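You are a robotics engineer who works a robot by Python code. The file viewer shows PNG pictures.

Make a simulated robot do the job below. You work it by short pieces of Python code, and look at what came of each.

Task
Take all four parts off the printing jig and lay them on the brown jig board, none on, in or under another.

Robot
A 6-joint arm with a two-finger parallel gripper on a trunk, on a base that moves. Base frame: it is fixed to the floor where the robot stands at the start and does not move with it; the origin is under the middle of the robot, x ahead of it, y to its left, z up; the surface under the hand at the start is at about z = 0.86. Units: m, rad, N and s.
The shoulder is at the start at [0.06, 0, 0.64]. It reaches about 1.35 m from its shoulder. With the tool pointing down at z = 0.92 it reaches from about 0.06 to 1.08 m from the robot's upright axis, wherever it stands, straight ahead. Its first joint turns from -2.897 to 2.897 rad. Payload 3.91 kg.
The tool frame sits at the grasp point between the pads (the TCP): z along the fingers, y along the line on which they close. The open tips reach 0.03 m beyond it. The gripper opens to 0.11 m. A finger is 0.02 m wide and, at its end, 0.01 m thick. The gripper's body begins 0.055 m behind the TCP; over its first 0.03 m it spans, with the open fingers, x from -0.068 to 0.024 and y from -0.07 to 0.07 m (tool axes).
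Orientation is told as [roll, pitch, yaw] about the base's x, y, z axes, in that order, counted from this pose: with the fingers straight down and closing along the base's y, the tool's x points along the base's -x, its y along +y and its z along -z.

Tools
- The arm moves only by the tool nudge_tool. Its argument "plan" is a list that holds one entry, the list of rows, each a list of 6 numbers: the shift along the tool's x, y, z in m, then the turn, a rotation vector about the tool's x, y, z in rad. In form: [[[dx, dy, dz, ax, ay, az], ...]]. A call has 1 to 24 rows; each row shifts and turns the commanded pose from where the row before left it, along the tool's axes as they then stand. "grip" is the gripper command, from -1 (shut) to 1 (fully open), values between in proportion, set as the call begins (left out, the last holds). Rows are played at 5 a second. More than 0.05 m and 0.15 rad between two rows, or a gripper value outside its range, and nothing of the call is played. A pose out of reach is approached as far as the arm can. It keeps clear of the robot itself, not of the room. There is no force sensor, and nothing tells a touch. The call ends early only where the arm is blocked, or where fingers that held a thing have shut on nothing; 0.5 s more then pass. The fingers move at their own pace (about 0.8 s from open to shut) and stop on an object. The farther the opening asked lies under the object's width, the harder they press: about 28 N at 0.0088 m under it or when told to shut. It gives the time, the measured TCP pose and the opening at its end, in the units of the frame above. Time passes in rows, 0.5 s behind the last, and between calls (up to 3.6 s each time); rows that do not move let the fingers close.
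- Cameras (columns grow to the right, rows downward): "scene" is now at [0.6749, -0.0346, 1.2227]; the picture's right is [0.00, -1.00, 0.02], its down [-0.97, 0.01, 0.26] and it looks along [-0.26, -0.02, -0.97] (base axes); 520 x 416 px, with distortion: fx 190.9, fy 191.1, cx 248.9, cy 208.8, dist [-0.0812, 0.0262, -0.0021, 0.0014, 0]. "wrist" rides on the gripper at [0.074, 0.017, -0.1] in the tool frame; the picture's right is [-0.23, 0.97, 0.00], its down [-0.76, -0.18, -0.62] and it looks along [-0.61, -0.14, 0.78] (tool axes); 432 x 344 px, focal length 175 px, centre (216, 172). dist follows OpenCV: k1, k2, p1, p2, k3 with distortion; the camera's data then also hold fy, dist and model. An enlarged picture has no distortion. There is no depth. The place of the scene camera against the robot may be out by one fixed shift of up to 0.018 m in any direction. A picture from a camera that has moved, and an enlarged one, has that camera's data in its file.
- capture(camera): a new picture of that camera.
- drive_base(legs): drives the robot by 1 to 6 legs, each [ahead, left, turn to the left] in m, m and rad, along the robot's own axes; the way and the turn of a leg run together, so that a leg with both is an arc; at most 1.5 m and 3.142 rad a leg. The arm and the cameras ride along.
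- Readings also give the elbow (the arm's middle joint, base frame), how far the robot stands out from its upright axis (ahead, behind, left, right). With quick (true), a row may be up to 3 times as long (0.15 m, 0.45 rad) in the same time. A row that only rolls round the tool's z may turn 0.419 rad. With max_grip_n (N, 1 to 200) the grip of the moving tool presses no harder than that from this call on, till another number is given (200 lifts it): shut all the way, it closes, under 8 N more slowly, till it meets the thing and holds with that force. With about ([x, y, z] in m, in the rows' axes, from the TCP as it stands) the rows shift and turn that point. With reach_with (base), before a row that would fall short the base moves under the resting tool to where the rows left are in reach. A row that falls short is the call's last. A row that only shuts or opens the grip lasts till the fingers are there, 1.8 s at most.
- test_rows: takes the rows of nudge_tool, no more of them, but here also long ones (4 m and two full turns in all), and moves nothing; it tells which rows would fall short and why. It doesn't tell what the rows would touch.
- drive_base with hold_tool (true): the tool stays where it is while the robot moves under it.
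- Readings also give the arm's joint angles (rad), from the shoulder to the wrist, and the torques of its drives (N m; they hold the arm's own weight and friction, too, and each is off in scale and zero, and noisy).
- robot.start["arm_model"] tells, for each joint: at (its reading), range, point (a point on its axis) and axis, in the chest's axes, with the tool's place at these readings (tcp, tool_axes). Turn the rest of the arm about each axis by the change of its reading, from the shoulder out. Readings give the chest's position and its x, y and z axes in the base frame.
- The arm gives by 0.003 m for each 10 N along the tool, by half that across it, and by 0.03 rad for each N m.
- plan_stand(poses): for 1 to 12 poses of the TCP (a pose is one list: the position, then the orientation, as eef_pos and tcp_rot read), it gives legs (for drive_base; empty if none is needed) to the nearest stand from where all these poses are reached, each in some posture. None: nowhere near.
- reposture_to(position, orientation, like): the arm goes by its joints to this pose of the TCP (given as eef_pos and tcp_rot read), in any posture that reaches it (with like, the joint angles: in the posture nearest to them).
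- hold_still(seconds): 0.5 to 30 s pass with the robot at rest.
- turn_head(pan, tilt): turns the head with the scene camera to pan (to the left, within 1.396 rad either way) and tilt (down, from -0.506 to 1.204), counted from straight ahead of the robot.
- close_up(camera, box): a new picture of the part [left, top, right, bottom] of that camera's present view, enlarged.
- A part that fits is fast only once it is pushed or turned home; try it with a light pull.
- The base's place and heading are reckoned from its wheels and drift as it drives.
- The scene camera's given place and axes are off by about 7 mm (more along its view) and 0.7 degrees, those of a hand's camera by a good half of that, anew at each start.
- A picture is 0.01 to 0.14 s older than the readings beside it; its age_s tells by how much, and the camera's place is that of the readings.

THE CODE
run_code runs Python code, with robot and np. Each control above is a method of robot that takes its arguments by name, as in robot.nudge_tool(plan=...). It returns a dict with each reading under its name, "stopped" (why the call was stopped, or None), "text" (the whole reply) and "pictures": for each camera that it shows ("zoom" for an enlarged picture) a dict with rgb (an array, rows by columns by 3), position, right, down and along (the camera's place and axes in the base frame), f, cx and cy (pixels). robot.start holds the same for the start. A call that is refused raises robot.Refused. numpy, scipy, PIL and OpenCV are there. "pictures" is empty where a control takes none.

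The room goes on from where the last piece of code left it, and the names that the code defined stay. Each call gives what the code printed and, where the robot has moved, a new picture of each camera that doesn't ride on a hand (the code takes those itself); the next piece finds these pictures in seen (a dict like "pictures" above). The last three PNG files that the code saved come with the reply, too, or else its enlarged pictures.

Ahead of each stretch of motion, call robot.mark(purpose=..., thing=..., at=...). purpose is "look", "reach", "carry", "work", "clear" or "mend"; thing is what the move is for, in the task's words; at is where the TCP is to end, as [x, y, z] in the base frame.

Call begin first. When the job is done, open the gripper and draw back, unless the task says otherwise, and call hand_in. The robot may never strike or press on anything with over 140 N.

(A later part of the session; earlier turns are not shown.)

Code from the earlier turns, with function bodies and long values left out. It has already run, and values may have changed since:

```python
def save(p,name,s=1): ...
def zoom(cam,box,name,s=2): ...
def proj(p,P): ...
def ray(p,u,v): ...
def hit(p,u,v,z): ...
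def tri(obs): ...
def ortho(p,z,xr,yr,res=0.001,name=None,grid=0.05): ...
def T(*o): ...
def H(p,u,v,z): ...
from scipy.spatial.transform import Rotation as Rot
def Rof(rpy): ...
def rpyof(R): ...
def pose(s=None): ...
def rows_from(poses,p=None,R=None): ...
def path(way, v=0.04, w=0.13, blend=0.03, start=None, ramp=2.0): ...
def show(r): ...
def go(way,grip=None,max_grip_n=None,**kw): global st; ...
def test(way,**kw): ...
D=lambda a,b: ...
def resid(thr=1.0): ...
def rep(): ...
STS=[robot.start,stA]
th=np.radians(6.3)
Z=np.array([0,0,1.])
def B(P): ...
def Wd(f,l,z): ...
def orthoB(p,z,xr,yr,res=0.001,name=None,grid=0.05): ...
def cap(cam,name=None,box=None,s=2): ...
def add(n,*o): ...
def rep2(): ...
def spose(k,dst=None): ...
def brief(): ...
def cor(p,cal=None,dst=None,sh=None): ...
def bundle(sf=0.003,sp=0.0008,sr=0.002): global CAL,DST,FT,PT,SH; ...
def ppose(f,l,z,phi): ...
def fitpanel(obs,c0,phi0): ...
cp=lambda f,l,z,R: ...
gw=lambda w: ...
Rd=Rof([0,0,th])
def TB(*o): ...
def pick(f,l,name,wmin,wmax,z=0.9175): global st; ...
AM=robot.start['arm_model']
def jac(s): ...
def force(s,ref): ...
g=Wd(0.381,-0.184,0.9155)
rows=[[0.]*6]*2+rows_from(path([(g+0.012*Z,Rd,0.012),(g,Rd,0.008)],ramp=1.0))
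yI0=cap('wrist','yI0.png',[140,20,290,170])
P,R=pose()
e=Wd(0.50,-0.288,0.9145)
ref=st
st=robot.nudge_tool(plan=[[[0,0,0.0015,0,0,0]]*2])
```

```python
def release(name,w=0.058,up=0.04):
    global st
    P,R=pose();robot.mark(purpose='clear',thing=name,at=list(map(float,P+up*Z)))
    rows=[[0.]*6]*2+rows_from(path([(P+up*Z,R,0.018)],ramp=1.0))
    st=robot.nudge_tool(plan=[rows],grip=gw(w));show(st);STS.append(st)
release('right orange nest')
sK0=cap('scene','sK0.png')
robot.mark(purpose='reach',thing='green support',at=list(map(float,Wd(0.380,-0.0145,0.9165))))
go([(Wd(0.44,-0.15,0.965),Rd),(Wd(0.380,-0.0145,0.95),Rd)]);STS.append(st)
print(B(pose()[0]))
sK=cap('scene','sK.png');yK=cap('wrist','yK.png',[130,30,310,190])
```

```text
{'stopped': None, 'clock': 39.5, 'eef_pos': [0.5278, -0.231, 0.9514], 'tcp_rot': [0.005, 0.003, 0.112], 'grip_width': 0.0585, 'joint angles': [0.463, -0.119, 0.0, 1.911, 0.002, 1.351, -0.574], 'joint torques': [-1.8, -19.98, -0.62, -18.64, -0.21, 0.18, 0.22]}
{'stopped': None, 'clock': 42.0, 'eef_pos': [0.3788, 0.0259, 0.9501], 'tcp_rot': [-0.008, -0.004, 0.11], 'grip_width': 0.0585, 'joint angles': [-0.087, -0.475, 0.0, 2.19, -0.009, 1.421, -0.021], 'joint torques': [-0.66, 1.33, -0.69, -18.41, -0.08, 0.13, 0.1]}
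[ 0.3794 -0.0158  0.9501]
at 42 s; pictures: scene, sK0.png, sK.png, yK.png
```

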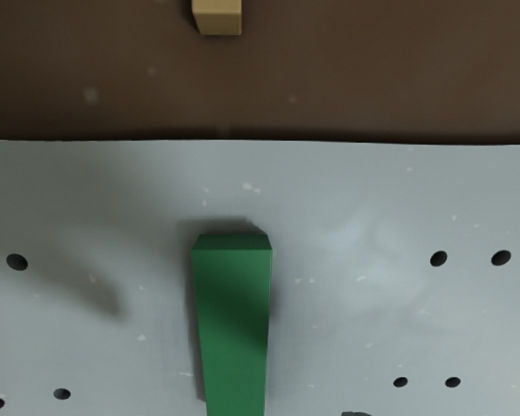

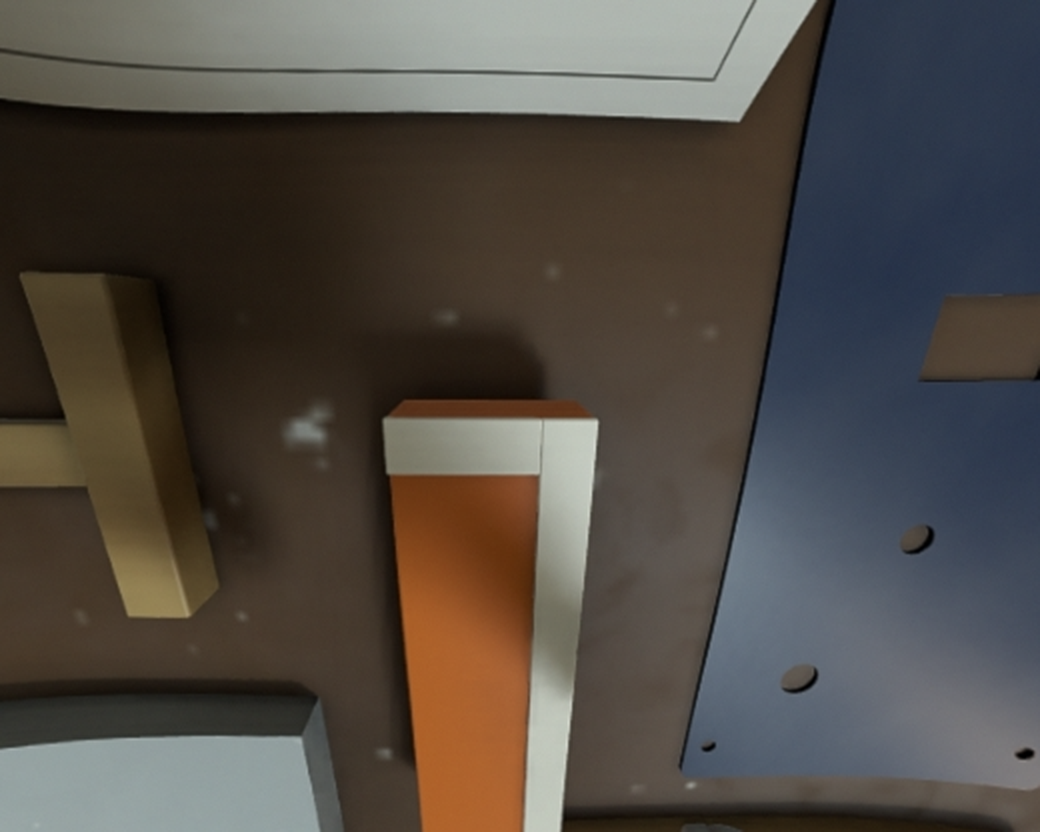

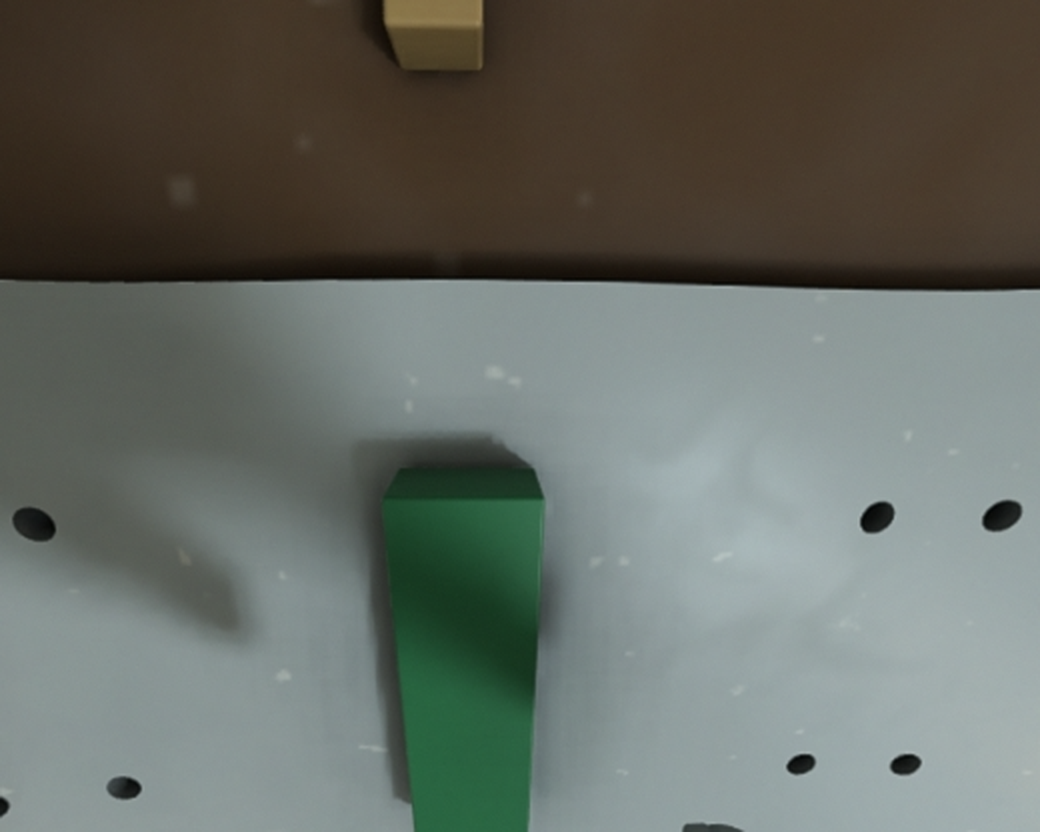

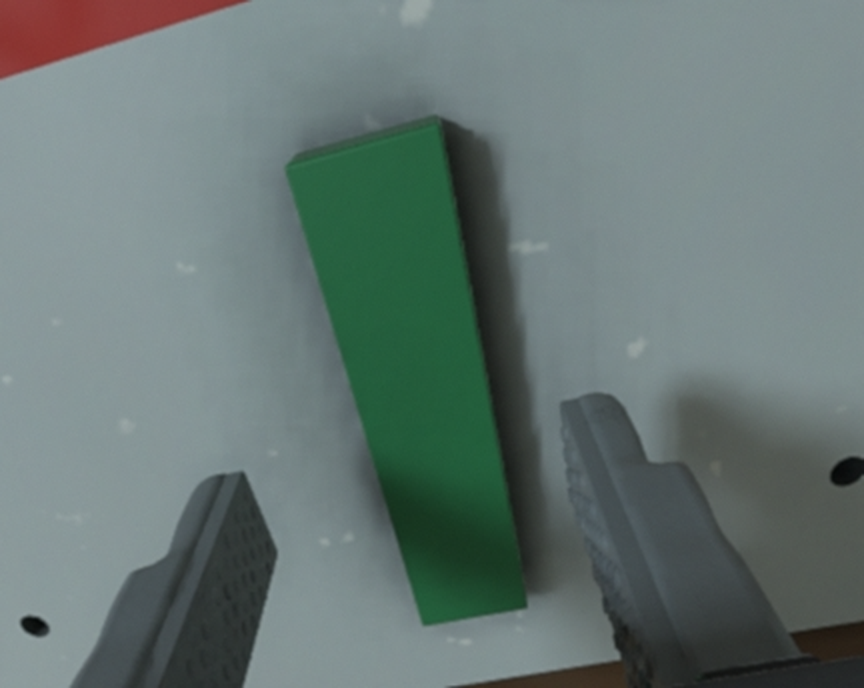

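```python
print(TB((sK,383,500),(yK,527,607)),TB((sK,545,499),(yK,424,626)))
G=np.array([B(H(cor(yK),*a,0.8965)) for a in ((527,607),(424,626),(441,121),(286,167))]);print(G,G.mean(0))
print(B(H(cor(sK),383,500,0.8965)),B(H(cor(sK),545,499,0.8965)),B(H(cor(sK),415,830,0.8965)),B(H(cor(sK),529,830,0.8965)))
# check the same measure on the nest while it was held (true centre = tool y 0)
P,R=spose(yI0['st'])
print([R.T@(H(cor(yI0),*a,0.8985)-P) for a in ((442,60),(151,149))])
```

```text
(array([0.4321, 0.002 , 0.8975]), array([0.0003, 0.0003])) (array([ 0.4323, -0.0249,  0.8975]), array([0.0001, 0.0001]))
[[ 0.4328  0.0017  0.8965]
 [ 0.4331 -0.0252  0.8965]
 [ 0.3263  0.0019  0.8965]
 [ 0.3267 -0.0257  0.8965]] [ 0.3797 -0.0118  0.8965]
[0.4317 0.0026 0.8965] [ 0.4318 -0.0249  0.8965] [0.3436 0.0022 0.8965] [ 0.3424 -0.0253  0.8965]
[array([0.0678, 0.0177, 0.0183]), array([ 0.0676, -0.0177,  0.0181])]
at 42 s; pictures: none, as the robot has not moved
```

```python
g=Wd(0.380,-0.0118,0.9165);robot.mark(purpose='reach',thing='green support',at=list(map(float,g)))
go([(g+0.016*Z,Rd,0.012),(g,Rd,0.008)],ramp=1.0,grip=gw(0.05));STS.append(st);ref=st;print(B(pose()[0]))
yL=cap('wrist','yL.png',[130,30,310,190])
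```

```text
{'stopped': None, 'clock': 43.4, 'eef_pos': [0.3787, 0.0307, 0.9155], 'tcp_rot': [0.001, -0.004, 0.109], 'grip_width': 0.0507, 'joint angles': [-0.096, -0.468, 0.0, 2.248, 0.002, 1.356, -0.016], 'joint torques': [-1.55, 1.63, 0.0, -17.9, -0.17, 0.03, 0.25]}
[ 0.3798 -0.011   0.9155]
at 43 s; pictures: scene, yL.png
```

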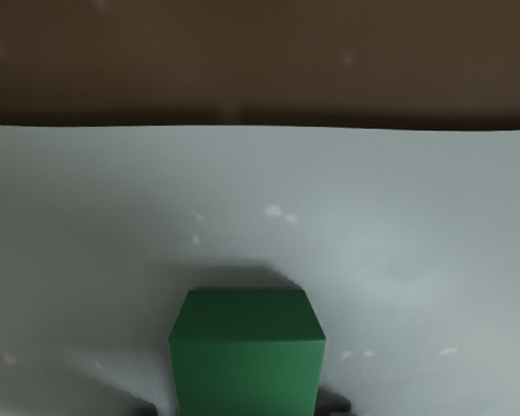

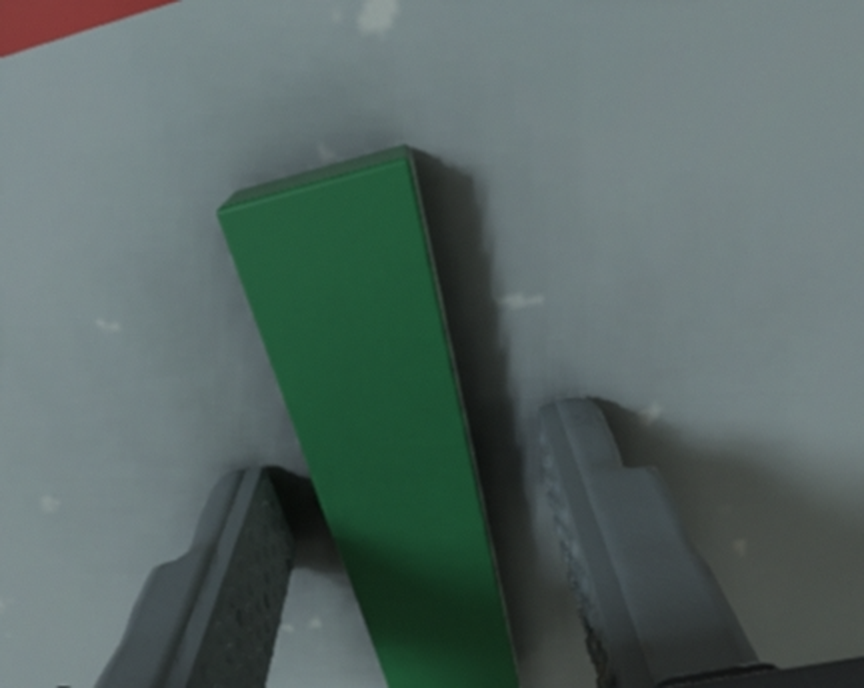

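```python
P,R=pose()
E=np.array([R.T@(H(cor(yL),*a,0.897)-P) for a in ((409,153),(218,211),(518,686),(388,686))]);print(E)
dy=float(E[2:,1].mean());print(dy)
st=robot.nudge_tool(plan=[[[0,dy,0,0,0,0],[0]*6,[0]*6]],grip=-1);show(st);print(B(pose()[0]),force(st,ref))
zgrip=pose()[0][2]
e=Wd(0.525,0.075,zgrip-0.003)
robot.mark(purpose='carry',thing='green support',at=list(map(float,e)))
P,R=pose()
go([(P+0.012*Z,R,0.0011),(P+0.02*Z,R,0.005)],ramp=1.0);STS.append(st);print(B(pose()[0]),force(st,ref))
yM=cap('wrist','yM.png',[130,30,310,190])
```

```text
[[ 0.0541  0.0131  0.0183]
 [ 0.0534 -0.014   0.0183]
 [-0.0459  0.013   0.0187]
 [-0.0396 -0.0138  0.0186]]
-0.00039693711023655685
{'stopped': None, 'clock': 44.3, 'eef_pos': [0.379, 0.0303, 0.9156], 'tcp_rot': [0.001, -0.003, 0.109], 'grip_width': 0.0269, 'joint angles': [-0.094, -0.466, 0.0, 2.246, 0.002, 1.358, -0.016], 'joint torques': [-0.91, 1.74, 0.1, -20.12, -0.16, -0.16, 0.11]}
[ 0.38   -0.0115  0.9156] [ 1.4 -0.6  2.9]
{'stopped': None, 'clock': 47.8, 'eef_pos': [0.3796, 0.0304, 0.9373], 'tcp_rot': [0.001, -0.004, 0.109], 'grip_width': 0.0269, 'joint angles': [-0.096, -0.471, 0.0, 2.213, 0.002, 1.396, -0.014], 'joint torques': [-1.6, 0.91, -0.41, -19.35, 0.06, 0.1, 0.06]}
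[ 0.3806 -0.0114  0.9373] [-0.2  0.9  2.6]
at 48 s; pictures: scene, yM.png
```

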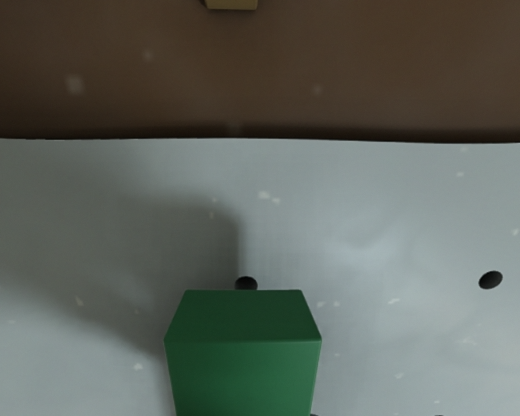

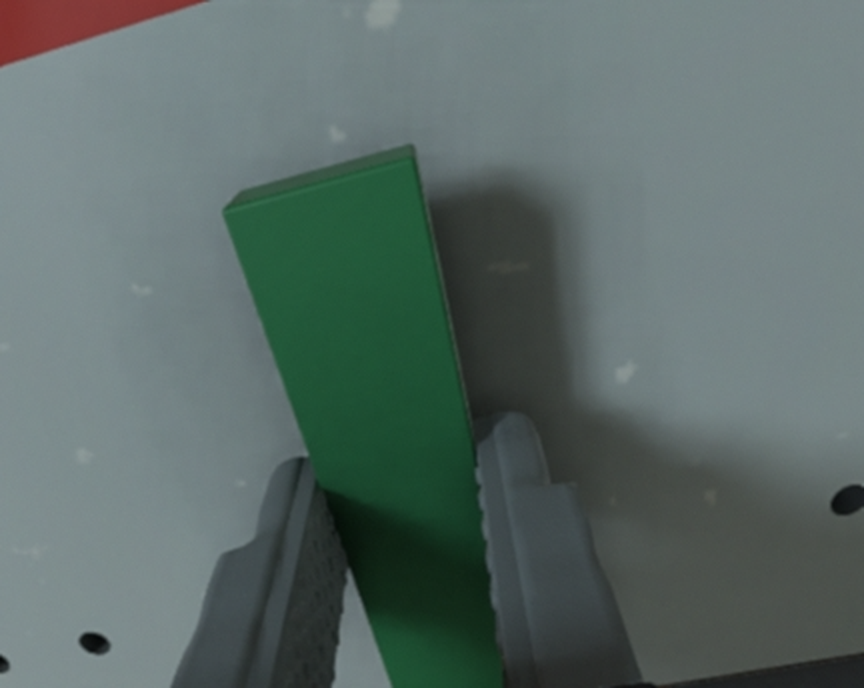

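```python
Rl=Rof([0,0,th+np.pi/2]);Ry=lambda a:Rof([0,0,th+np.radians(a)])
way=[(Wd(0.395,-0.002,0.953),Ry(12)),(Wd(0.522,0.073,0.95),Ry(88)),(e+0.008*Z,Rl,0.012),(e,Rl,0.003)]
r=robot.test_rows(plan=[rows_from(path(way,ramp=1.5))]);print(r['text'])
assert 'every row' in r['text']
go(way,ramp=1.5);STS.append(st);print(B(pose()[0]),B(e))
wN=cap('wrist','wN.png')
```

```text
every row is in reach
{'stopped': None, 'clock': 51.8, 'eef_pos': [0.512, 0.1315, 0.9142], 'tcp_rot': [-0.001, -0.004, 1.679], 'grip_width': 0.0269, 'joint angles': [-0.284, -0.192, 0.0, 2.051, 0.002, 1.281, -1.396], 'joint torques': [-1.14, -11.03, 0.21, -14.9, -0.07, 0.04, 0.19]}
[0.5233 0.0745 0.9142] [0.525  0.075  0.9126]
at 52 s; pictures: scene, wN.png
```

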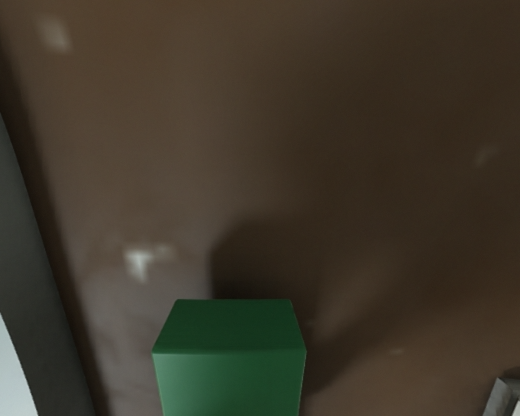

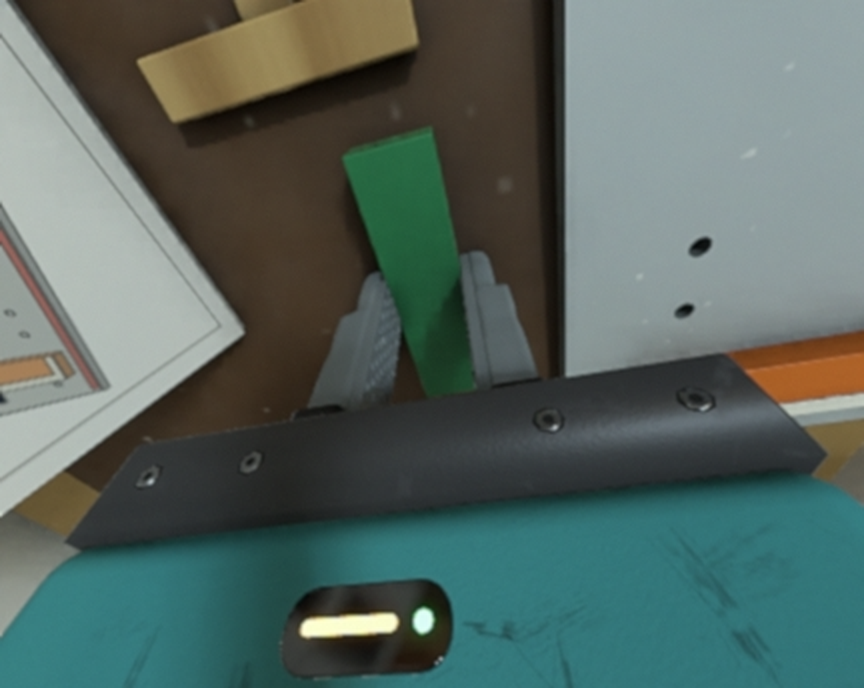

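```python
release('green support')
wO0=cap('wrist','wO0.png')
robot.mark(purpose='reach',thing='left orange nest',at=list(map(float,Wd(0.379,0.159,0.9165))))
go([(Wd(0.46,0.11,0.958),Ry(62)),(Wd(0.379,0.159,0.95),Rd)],w=0.14);STS.append(st)
print(B(pose()[0]))
sO=cap('scene','sO.png');yO=cap('wrist','yO.png',[120,20,320,200])
```

```text
{'stopped': None, 'clock': 53.7, 'eef_pos': [0.5125, 0.1321, 0.9507], 'tcp_rot': [0.001, -0.004, 1.679], 'grip_width': 0.0579, 'joint angles': [-0.283, -0.204, 0.0, 1.993, 0.003, 1.351, -1.396], 'joint torques': [-0.91, -14.63, -0.28, -18.69, -0.09, 0.42, 0.12]}
{'stopped': None, 'clock': 57.0, 'eef_pos': [0.3588, 0.1982, 0.9492], 'tcp_rot': [-0.006, 0.003, 0.108], 'grip_width': 0.0579, 'joint angles': [-0.59, -0.396, 0.0, 2.142, -0.003, 1.401, 0.48], 'joint torques': [-1.94, -3.16, 0.32, -18.25, -0.16, 0.19, 0.16]}
[0.3784 0.1576 0.9492]
at 57 s; pictures: scene, wO0.png, sO.png, yO.png
```

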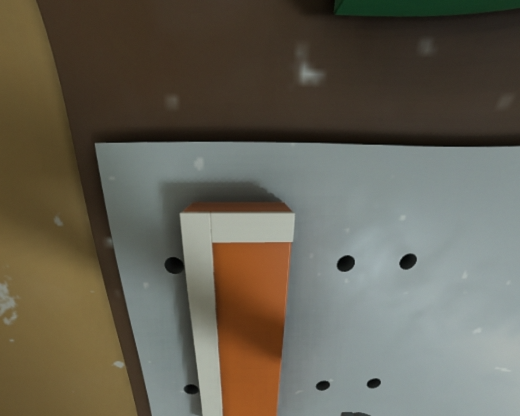

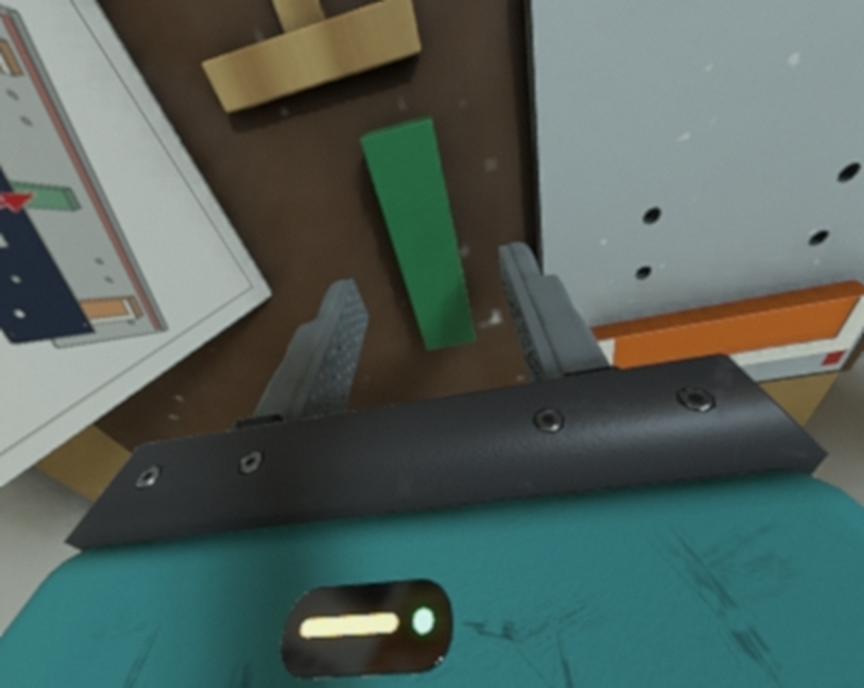

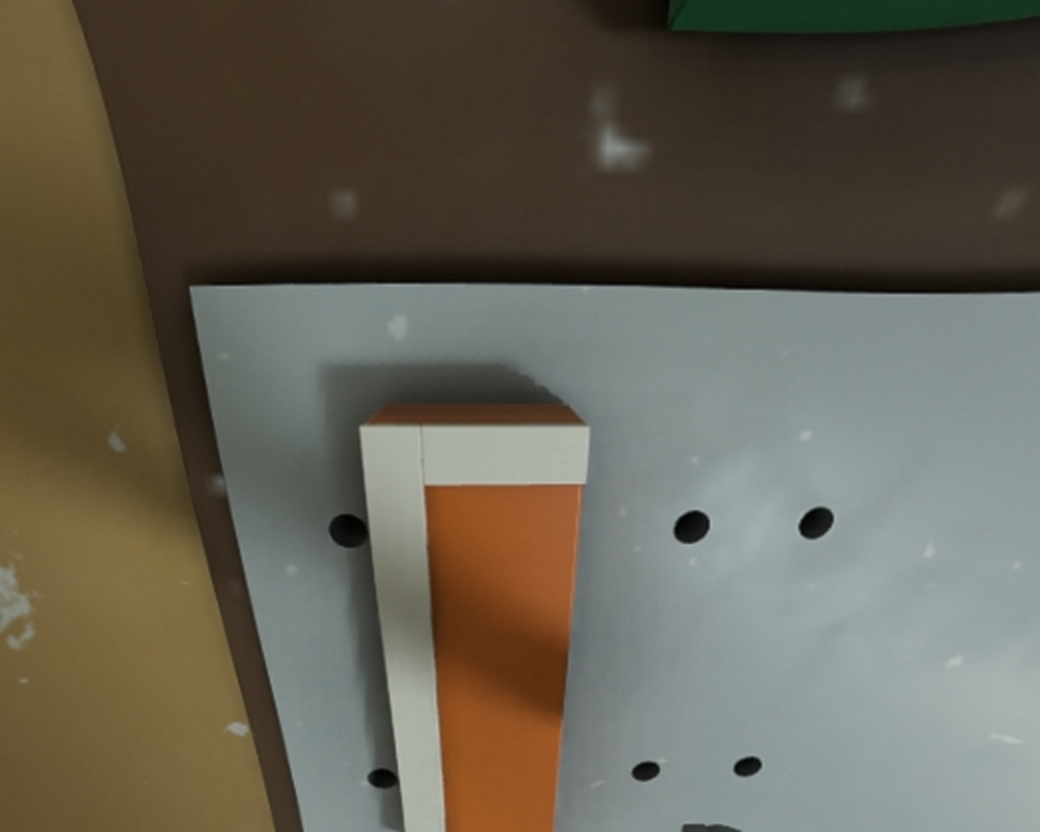

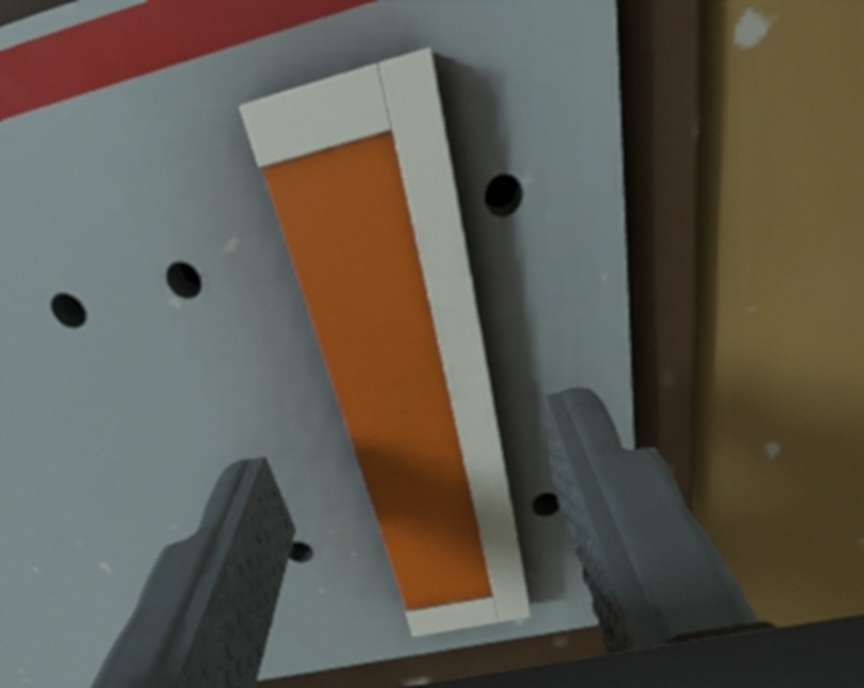

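```python
print(TB((sO,360,426),(yO,529,617)),TB((sO,590,427),(yO,411,636)))
G=np.array([B(H(cor(yO),*a,0.8985)) for a in ((529,617),(411,636),(431,47),(239,105))]);print(G,G.mean(0))
c=G.mean(0);dd=G[:2].mean(0)-G[2:].mean(0);ya=np.degrees(np.arctan2(dd[1],dd[0]));print(ya)
assert abs(c[1]-0.159)<0.004 and abs(ya)<1
g=Wd(c[0],c[1],0.9168);robot.mark(purpose='reach',thing='left orange nest',at=list(map(float,g)))
go([(g+0.016*Z,Ry(ya),0.012),(g,Ry(ya),0.008)],ramp=1.0);STS.append(st);ref=st;print(B(pose()[0]))
yP=cap('wrist','yP.png',[140,20,290,170])
```

```text
(array([0.4443, 0.1772, 0.8986]), array([0.0005, 0.0005])) (array([0.4441, 0.1418, 0.898 ]), array([0.0007, 0.0007]))
[[0.4441 0.1767 0.8985]
 [0.4438 0.1412 0.8985]
 [0.3104 0.177  0.8985]
 [0.3104 0.1415 0.8985]] [0.3772 0.1591 0.8985]
-0.13542432925843498
{'stopped': None, 'clock': 58.5, 'eef_pos': [0.3592, 0.2012, 0.9183], 'tcp_rot': [0.003, -0.001, 0.11], 'grip_width': 0.0579, 'joint angles': [-0.593, -0.393, 0.0, 2.197, 0.0, 1.333, 0.482], 'joint torques': [-2.36, -2.76, -0.98, -18.53, -0.23, -0.04, 0.19]}
[0.3791 0.1606 0.9183]
at 59 s; pictures: scene, yP.png
```

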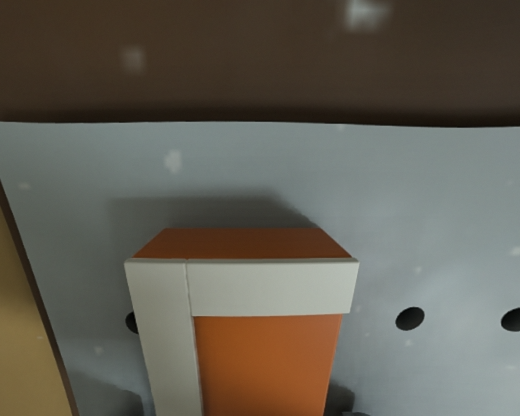

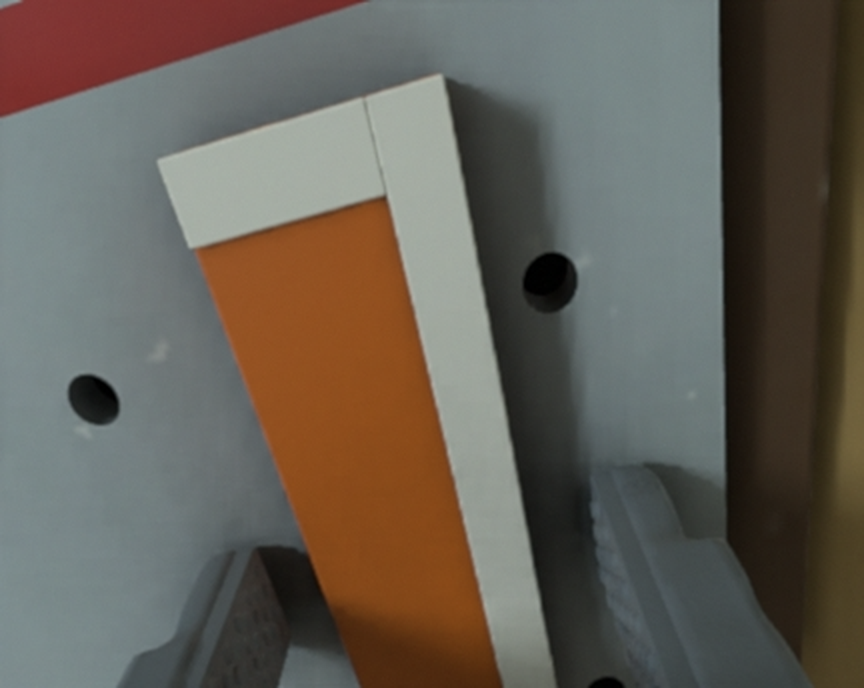

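```python
P,R=pose()
E=np.array([R.T@(H(cor(yP),*a,0.8985)-P) for a in ((442,73),(157,160),(556,686),(361,686))]);print(E)
dy=float(E[2:,1].mean());print(dy)
st=robot.nudge_tool(plan=[[[0,dy,0.0015,0,0,0],[0]*6,[0]*6]],grip=-1);show(st);print(B(pose()[0]),force(st,ref))
zgrip=pose()[0][2]
e=Wd(0.565,0.18,zgrip-0.0025)
robot.mark(purpose='carry',thing='left orange nest',at=list(map(float,e)))
P,R=pose()
go([(P+0.012*Z,R,0.0011),(P+0.02*Z,R,0.005)],ramp=1.0);STS.append(st);print(B(pose()[0]),force(st,ref))
yQ=cap('wrist','yQ.png',[140,20,290,170])
```

```text
[[ 0.0666  0.0175  0.0198]
 [ 0.0664 -0.018   0.0197]
 [-0.0244  0.018   0.0199]
 [-0.0162 -0.0167  0.0198]]
0.0006340025625318352
{'stopped': None, 'clock': 59.2, 'eef_pos': [0.3584, 0.2019, 0.916], 'tcp_rot': [0.002, -0.003, 0.112], 'grip_width': 0.0354, 'joint angles': [-0.595, -0.391, 0.0, 2.199, 0.0, 1.332, 0.485], 'joint torques': [-2.27, -1.04, -0.69, -17.26, 0.51, -0.13, 0.21]}
[0.3784 0.1614 0.916 ] [-0.4  2.4 -3.1]
{'stopped': None, 'clock': 62.5, 'eef_pos': [0.3586, 0.2015, 0.9377], 'tcp_rot': [0.001, 0.0, 0.112], 'grip_width': 0.0357, 'joint angles': [-0.593, -0.396, 0.0, 2.166, 0.002, 1.372, 0.483], 'joint torques': [-1.0, -3.03, -0.77, -19.06, -0.06, 0.22, 0.08]}
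[0.3785 0.1609 0.9377] [-0.5 -1.1  1.1]
at 62 s; pictures: scene, yQ.png
```

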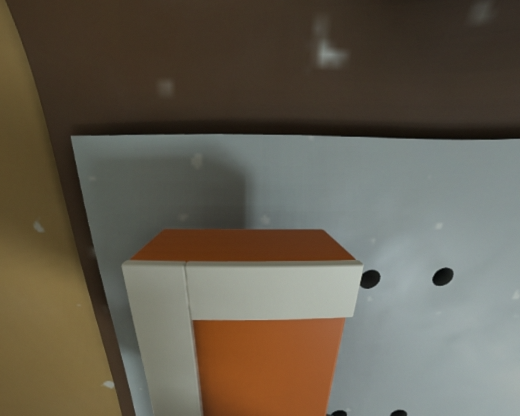

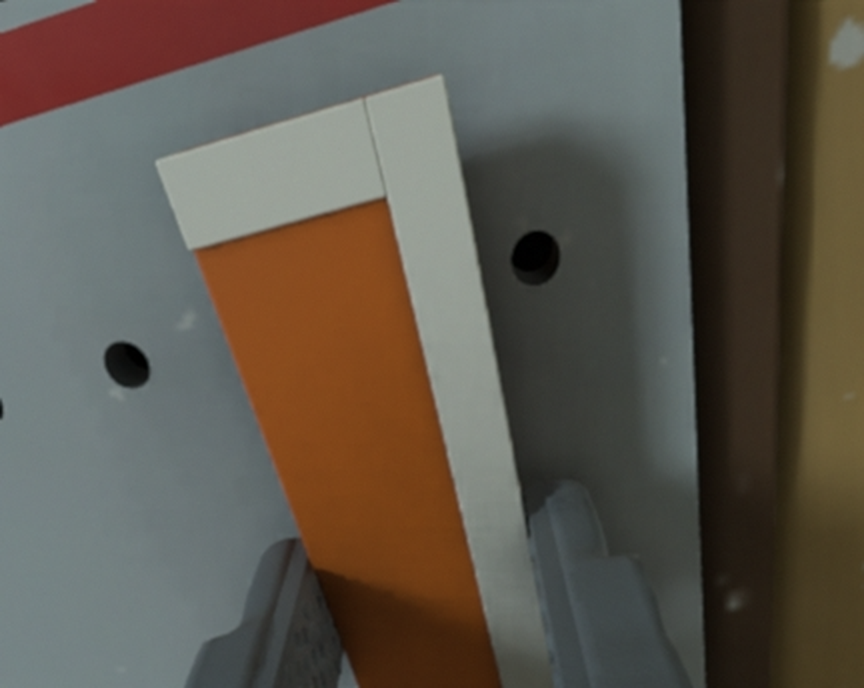

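```python
e=Wd(0.565,0.178,0.9145)
robot.mark(purpose='carry',thing='left orange nest',at=list(map(float,e)))
go([(Wd(0.40,0.168,0.952),Rd,0.025),(Wd(0.562,0.178,0.946),Rd,0.035),(e+0.008*Z,Rd,0.012),(e,Rd,0.003)],ramp=1.5);STS.append(st);print(B(pose()[0]),B(e))
wR=cap('wrist','wR.png')
```

```text
{'stopped': None, 'clock': 65.1, 'eef_pos': [0.5421, 0.2402, 0.9147], 'tcp_rot': [0.001, -0.001, 0.112], 'grip_width': 0.0357, 'joint angles': [-0.463, -0.082, 0.0, 1.944, 0.0, 1.276, 0.351], 'joint torques': [-0.34, -20.15, 0.33, -17.77, -0.13, 0.11, 0.09]}
[0.5652 0.1793 0.9147] [0.565  0.178  0.9145]
at 65 s; pictures: scene, wR.png
```

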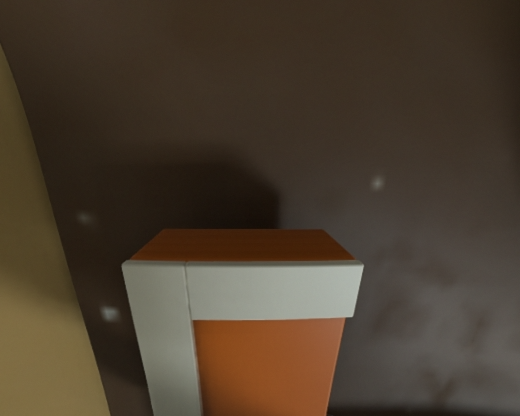

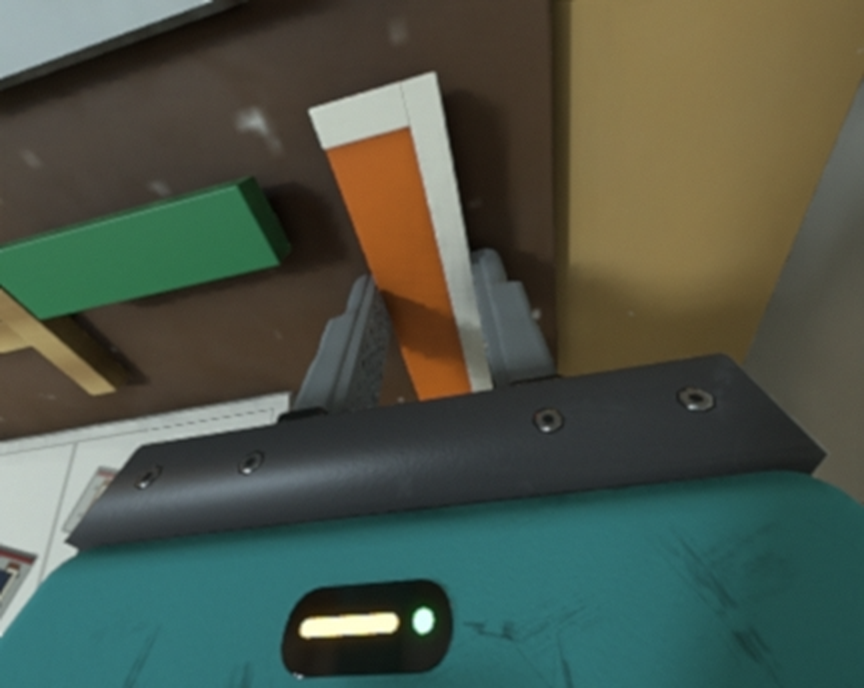

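```python
release('left orange nest')
e=Wd(0.47,-0.10,1.17);robot.mark(purpose='clear',thing='brown jig board',at=list(map(float,e)))
go([(Wd(0.50,0.14,1.04),Rd),(e,Rd)],grip=1);STS.append(st)
sZ=cap('scene','sZ.png');wZ=cap('wrist','wZ.png')
orthoB(sZ,0.873,(0.22,0.9),(-0.6,0.35),0.001,'oZ.png');
```

```text
{'stopped': None, 'clock': 67.2, 'eef_pos': [0.5415, 0.2401, 0.9527], 'tcp_rot': [0.001, 0.0, 0.112], 'grip_width': 0.0583, 'joint angles': [-0.461, -0.093, 0.0, 1.885, 0.002, 1.347, 0.351], 'joint torques': [-0.64, -21.44, -0.58, -18.75, -0.24, 0.07, 0.13]}
{'stopped': None, 'clock': 70.3, 'eef_pos': [0.479, -0.0504, 1.1708], 'tcp_rot': [0.001, 0.002, 0.112], 'grip_width': 0.11, 'joint angles': [0.12, -0.26, 0.0, 1.637, 0.002, 1.766, -0.23], 'joint torques': [-1.46, -9.77, -0.46, -17.46, -0.22, 0.2, 0.13]}
at 70 s; pictures: scene, sZ.png, wZ.png, oZ.png
```

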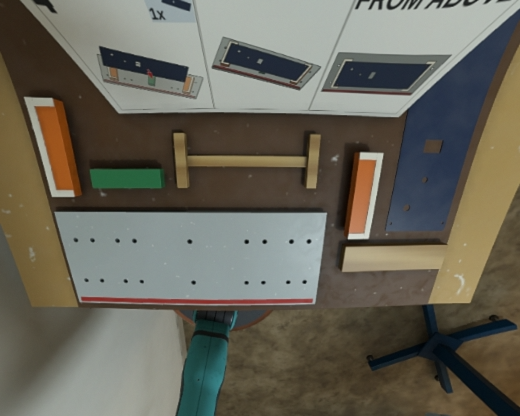

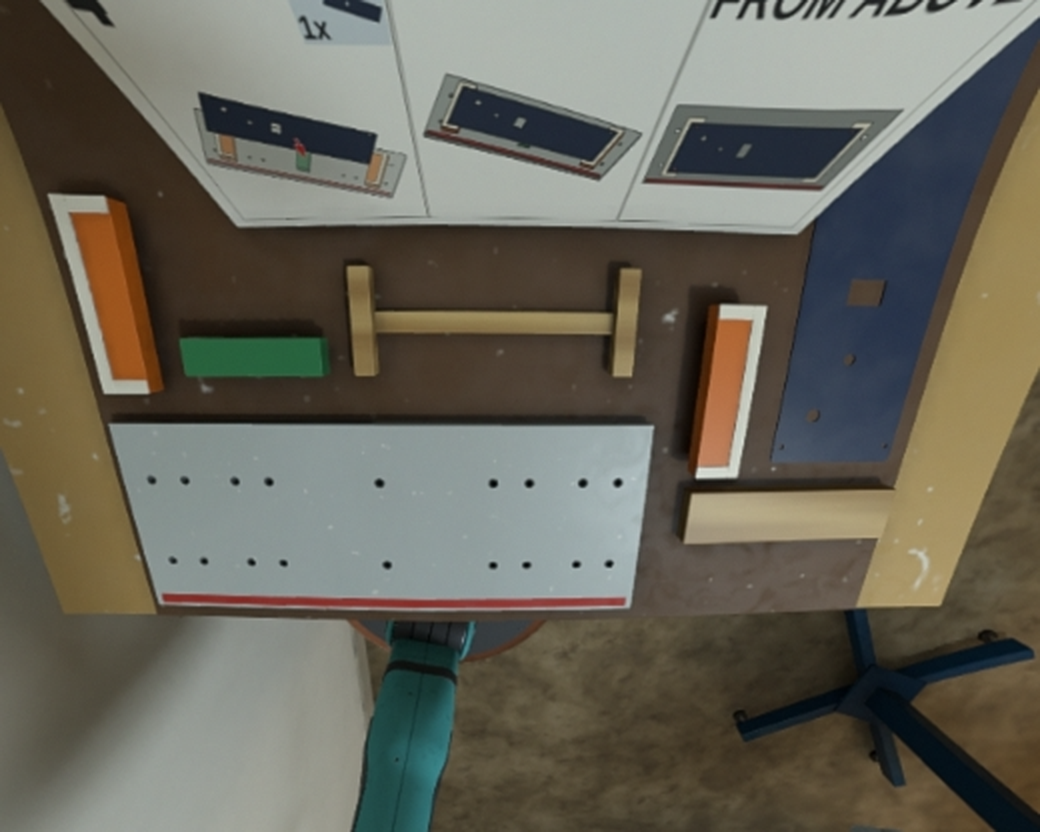

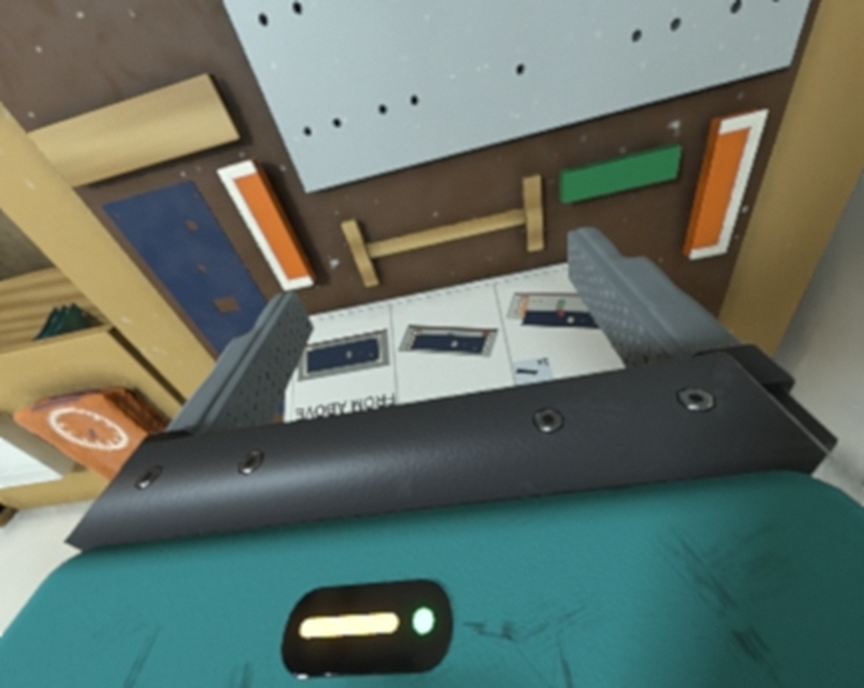

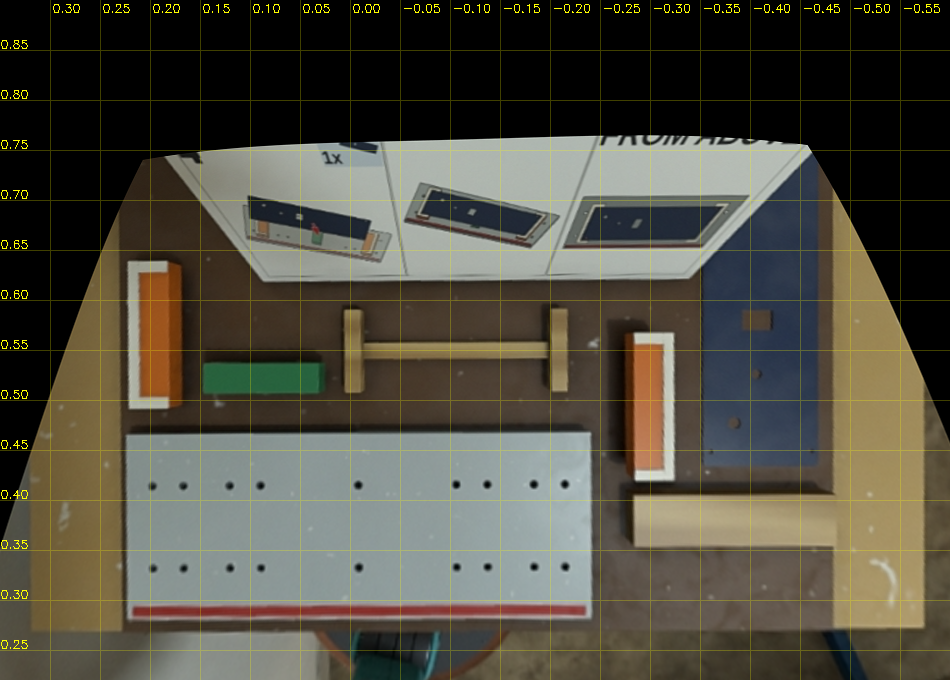

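Request:
hand_in()

```text
Handed in.
```

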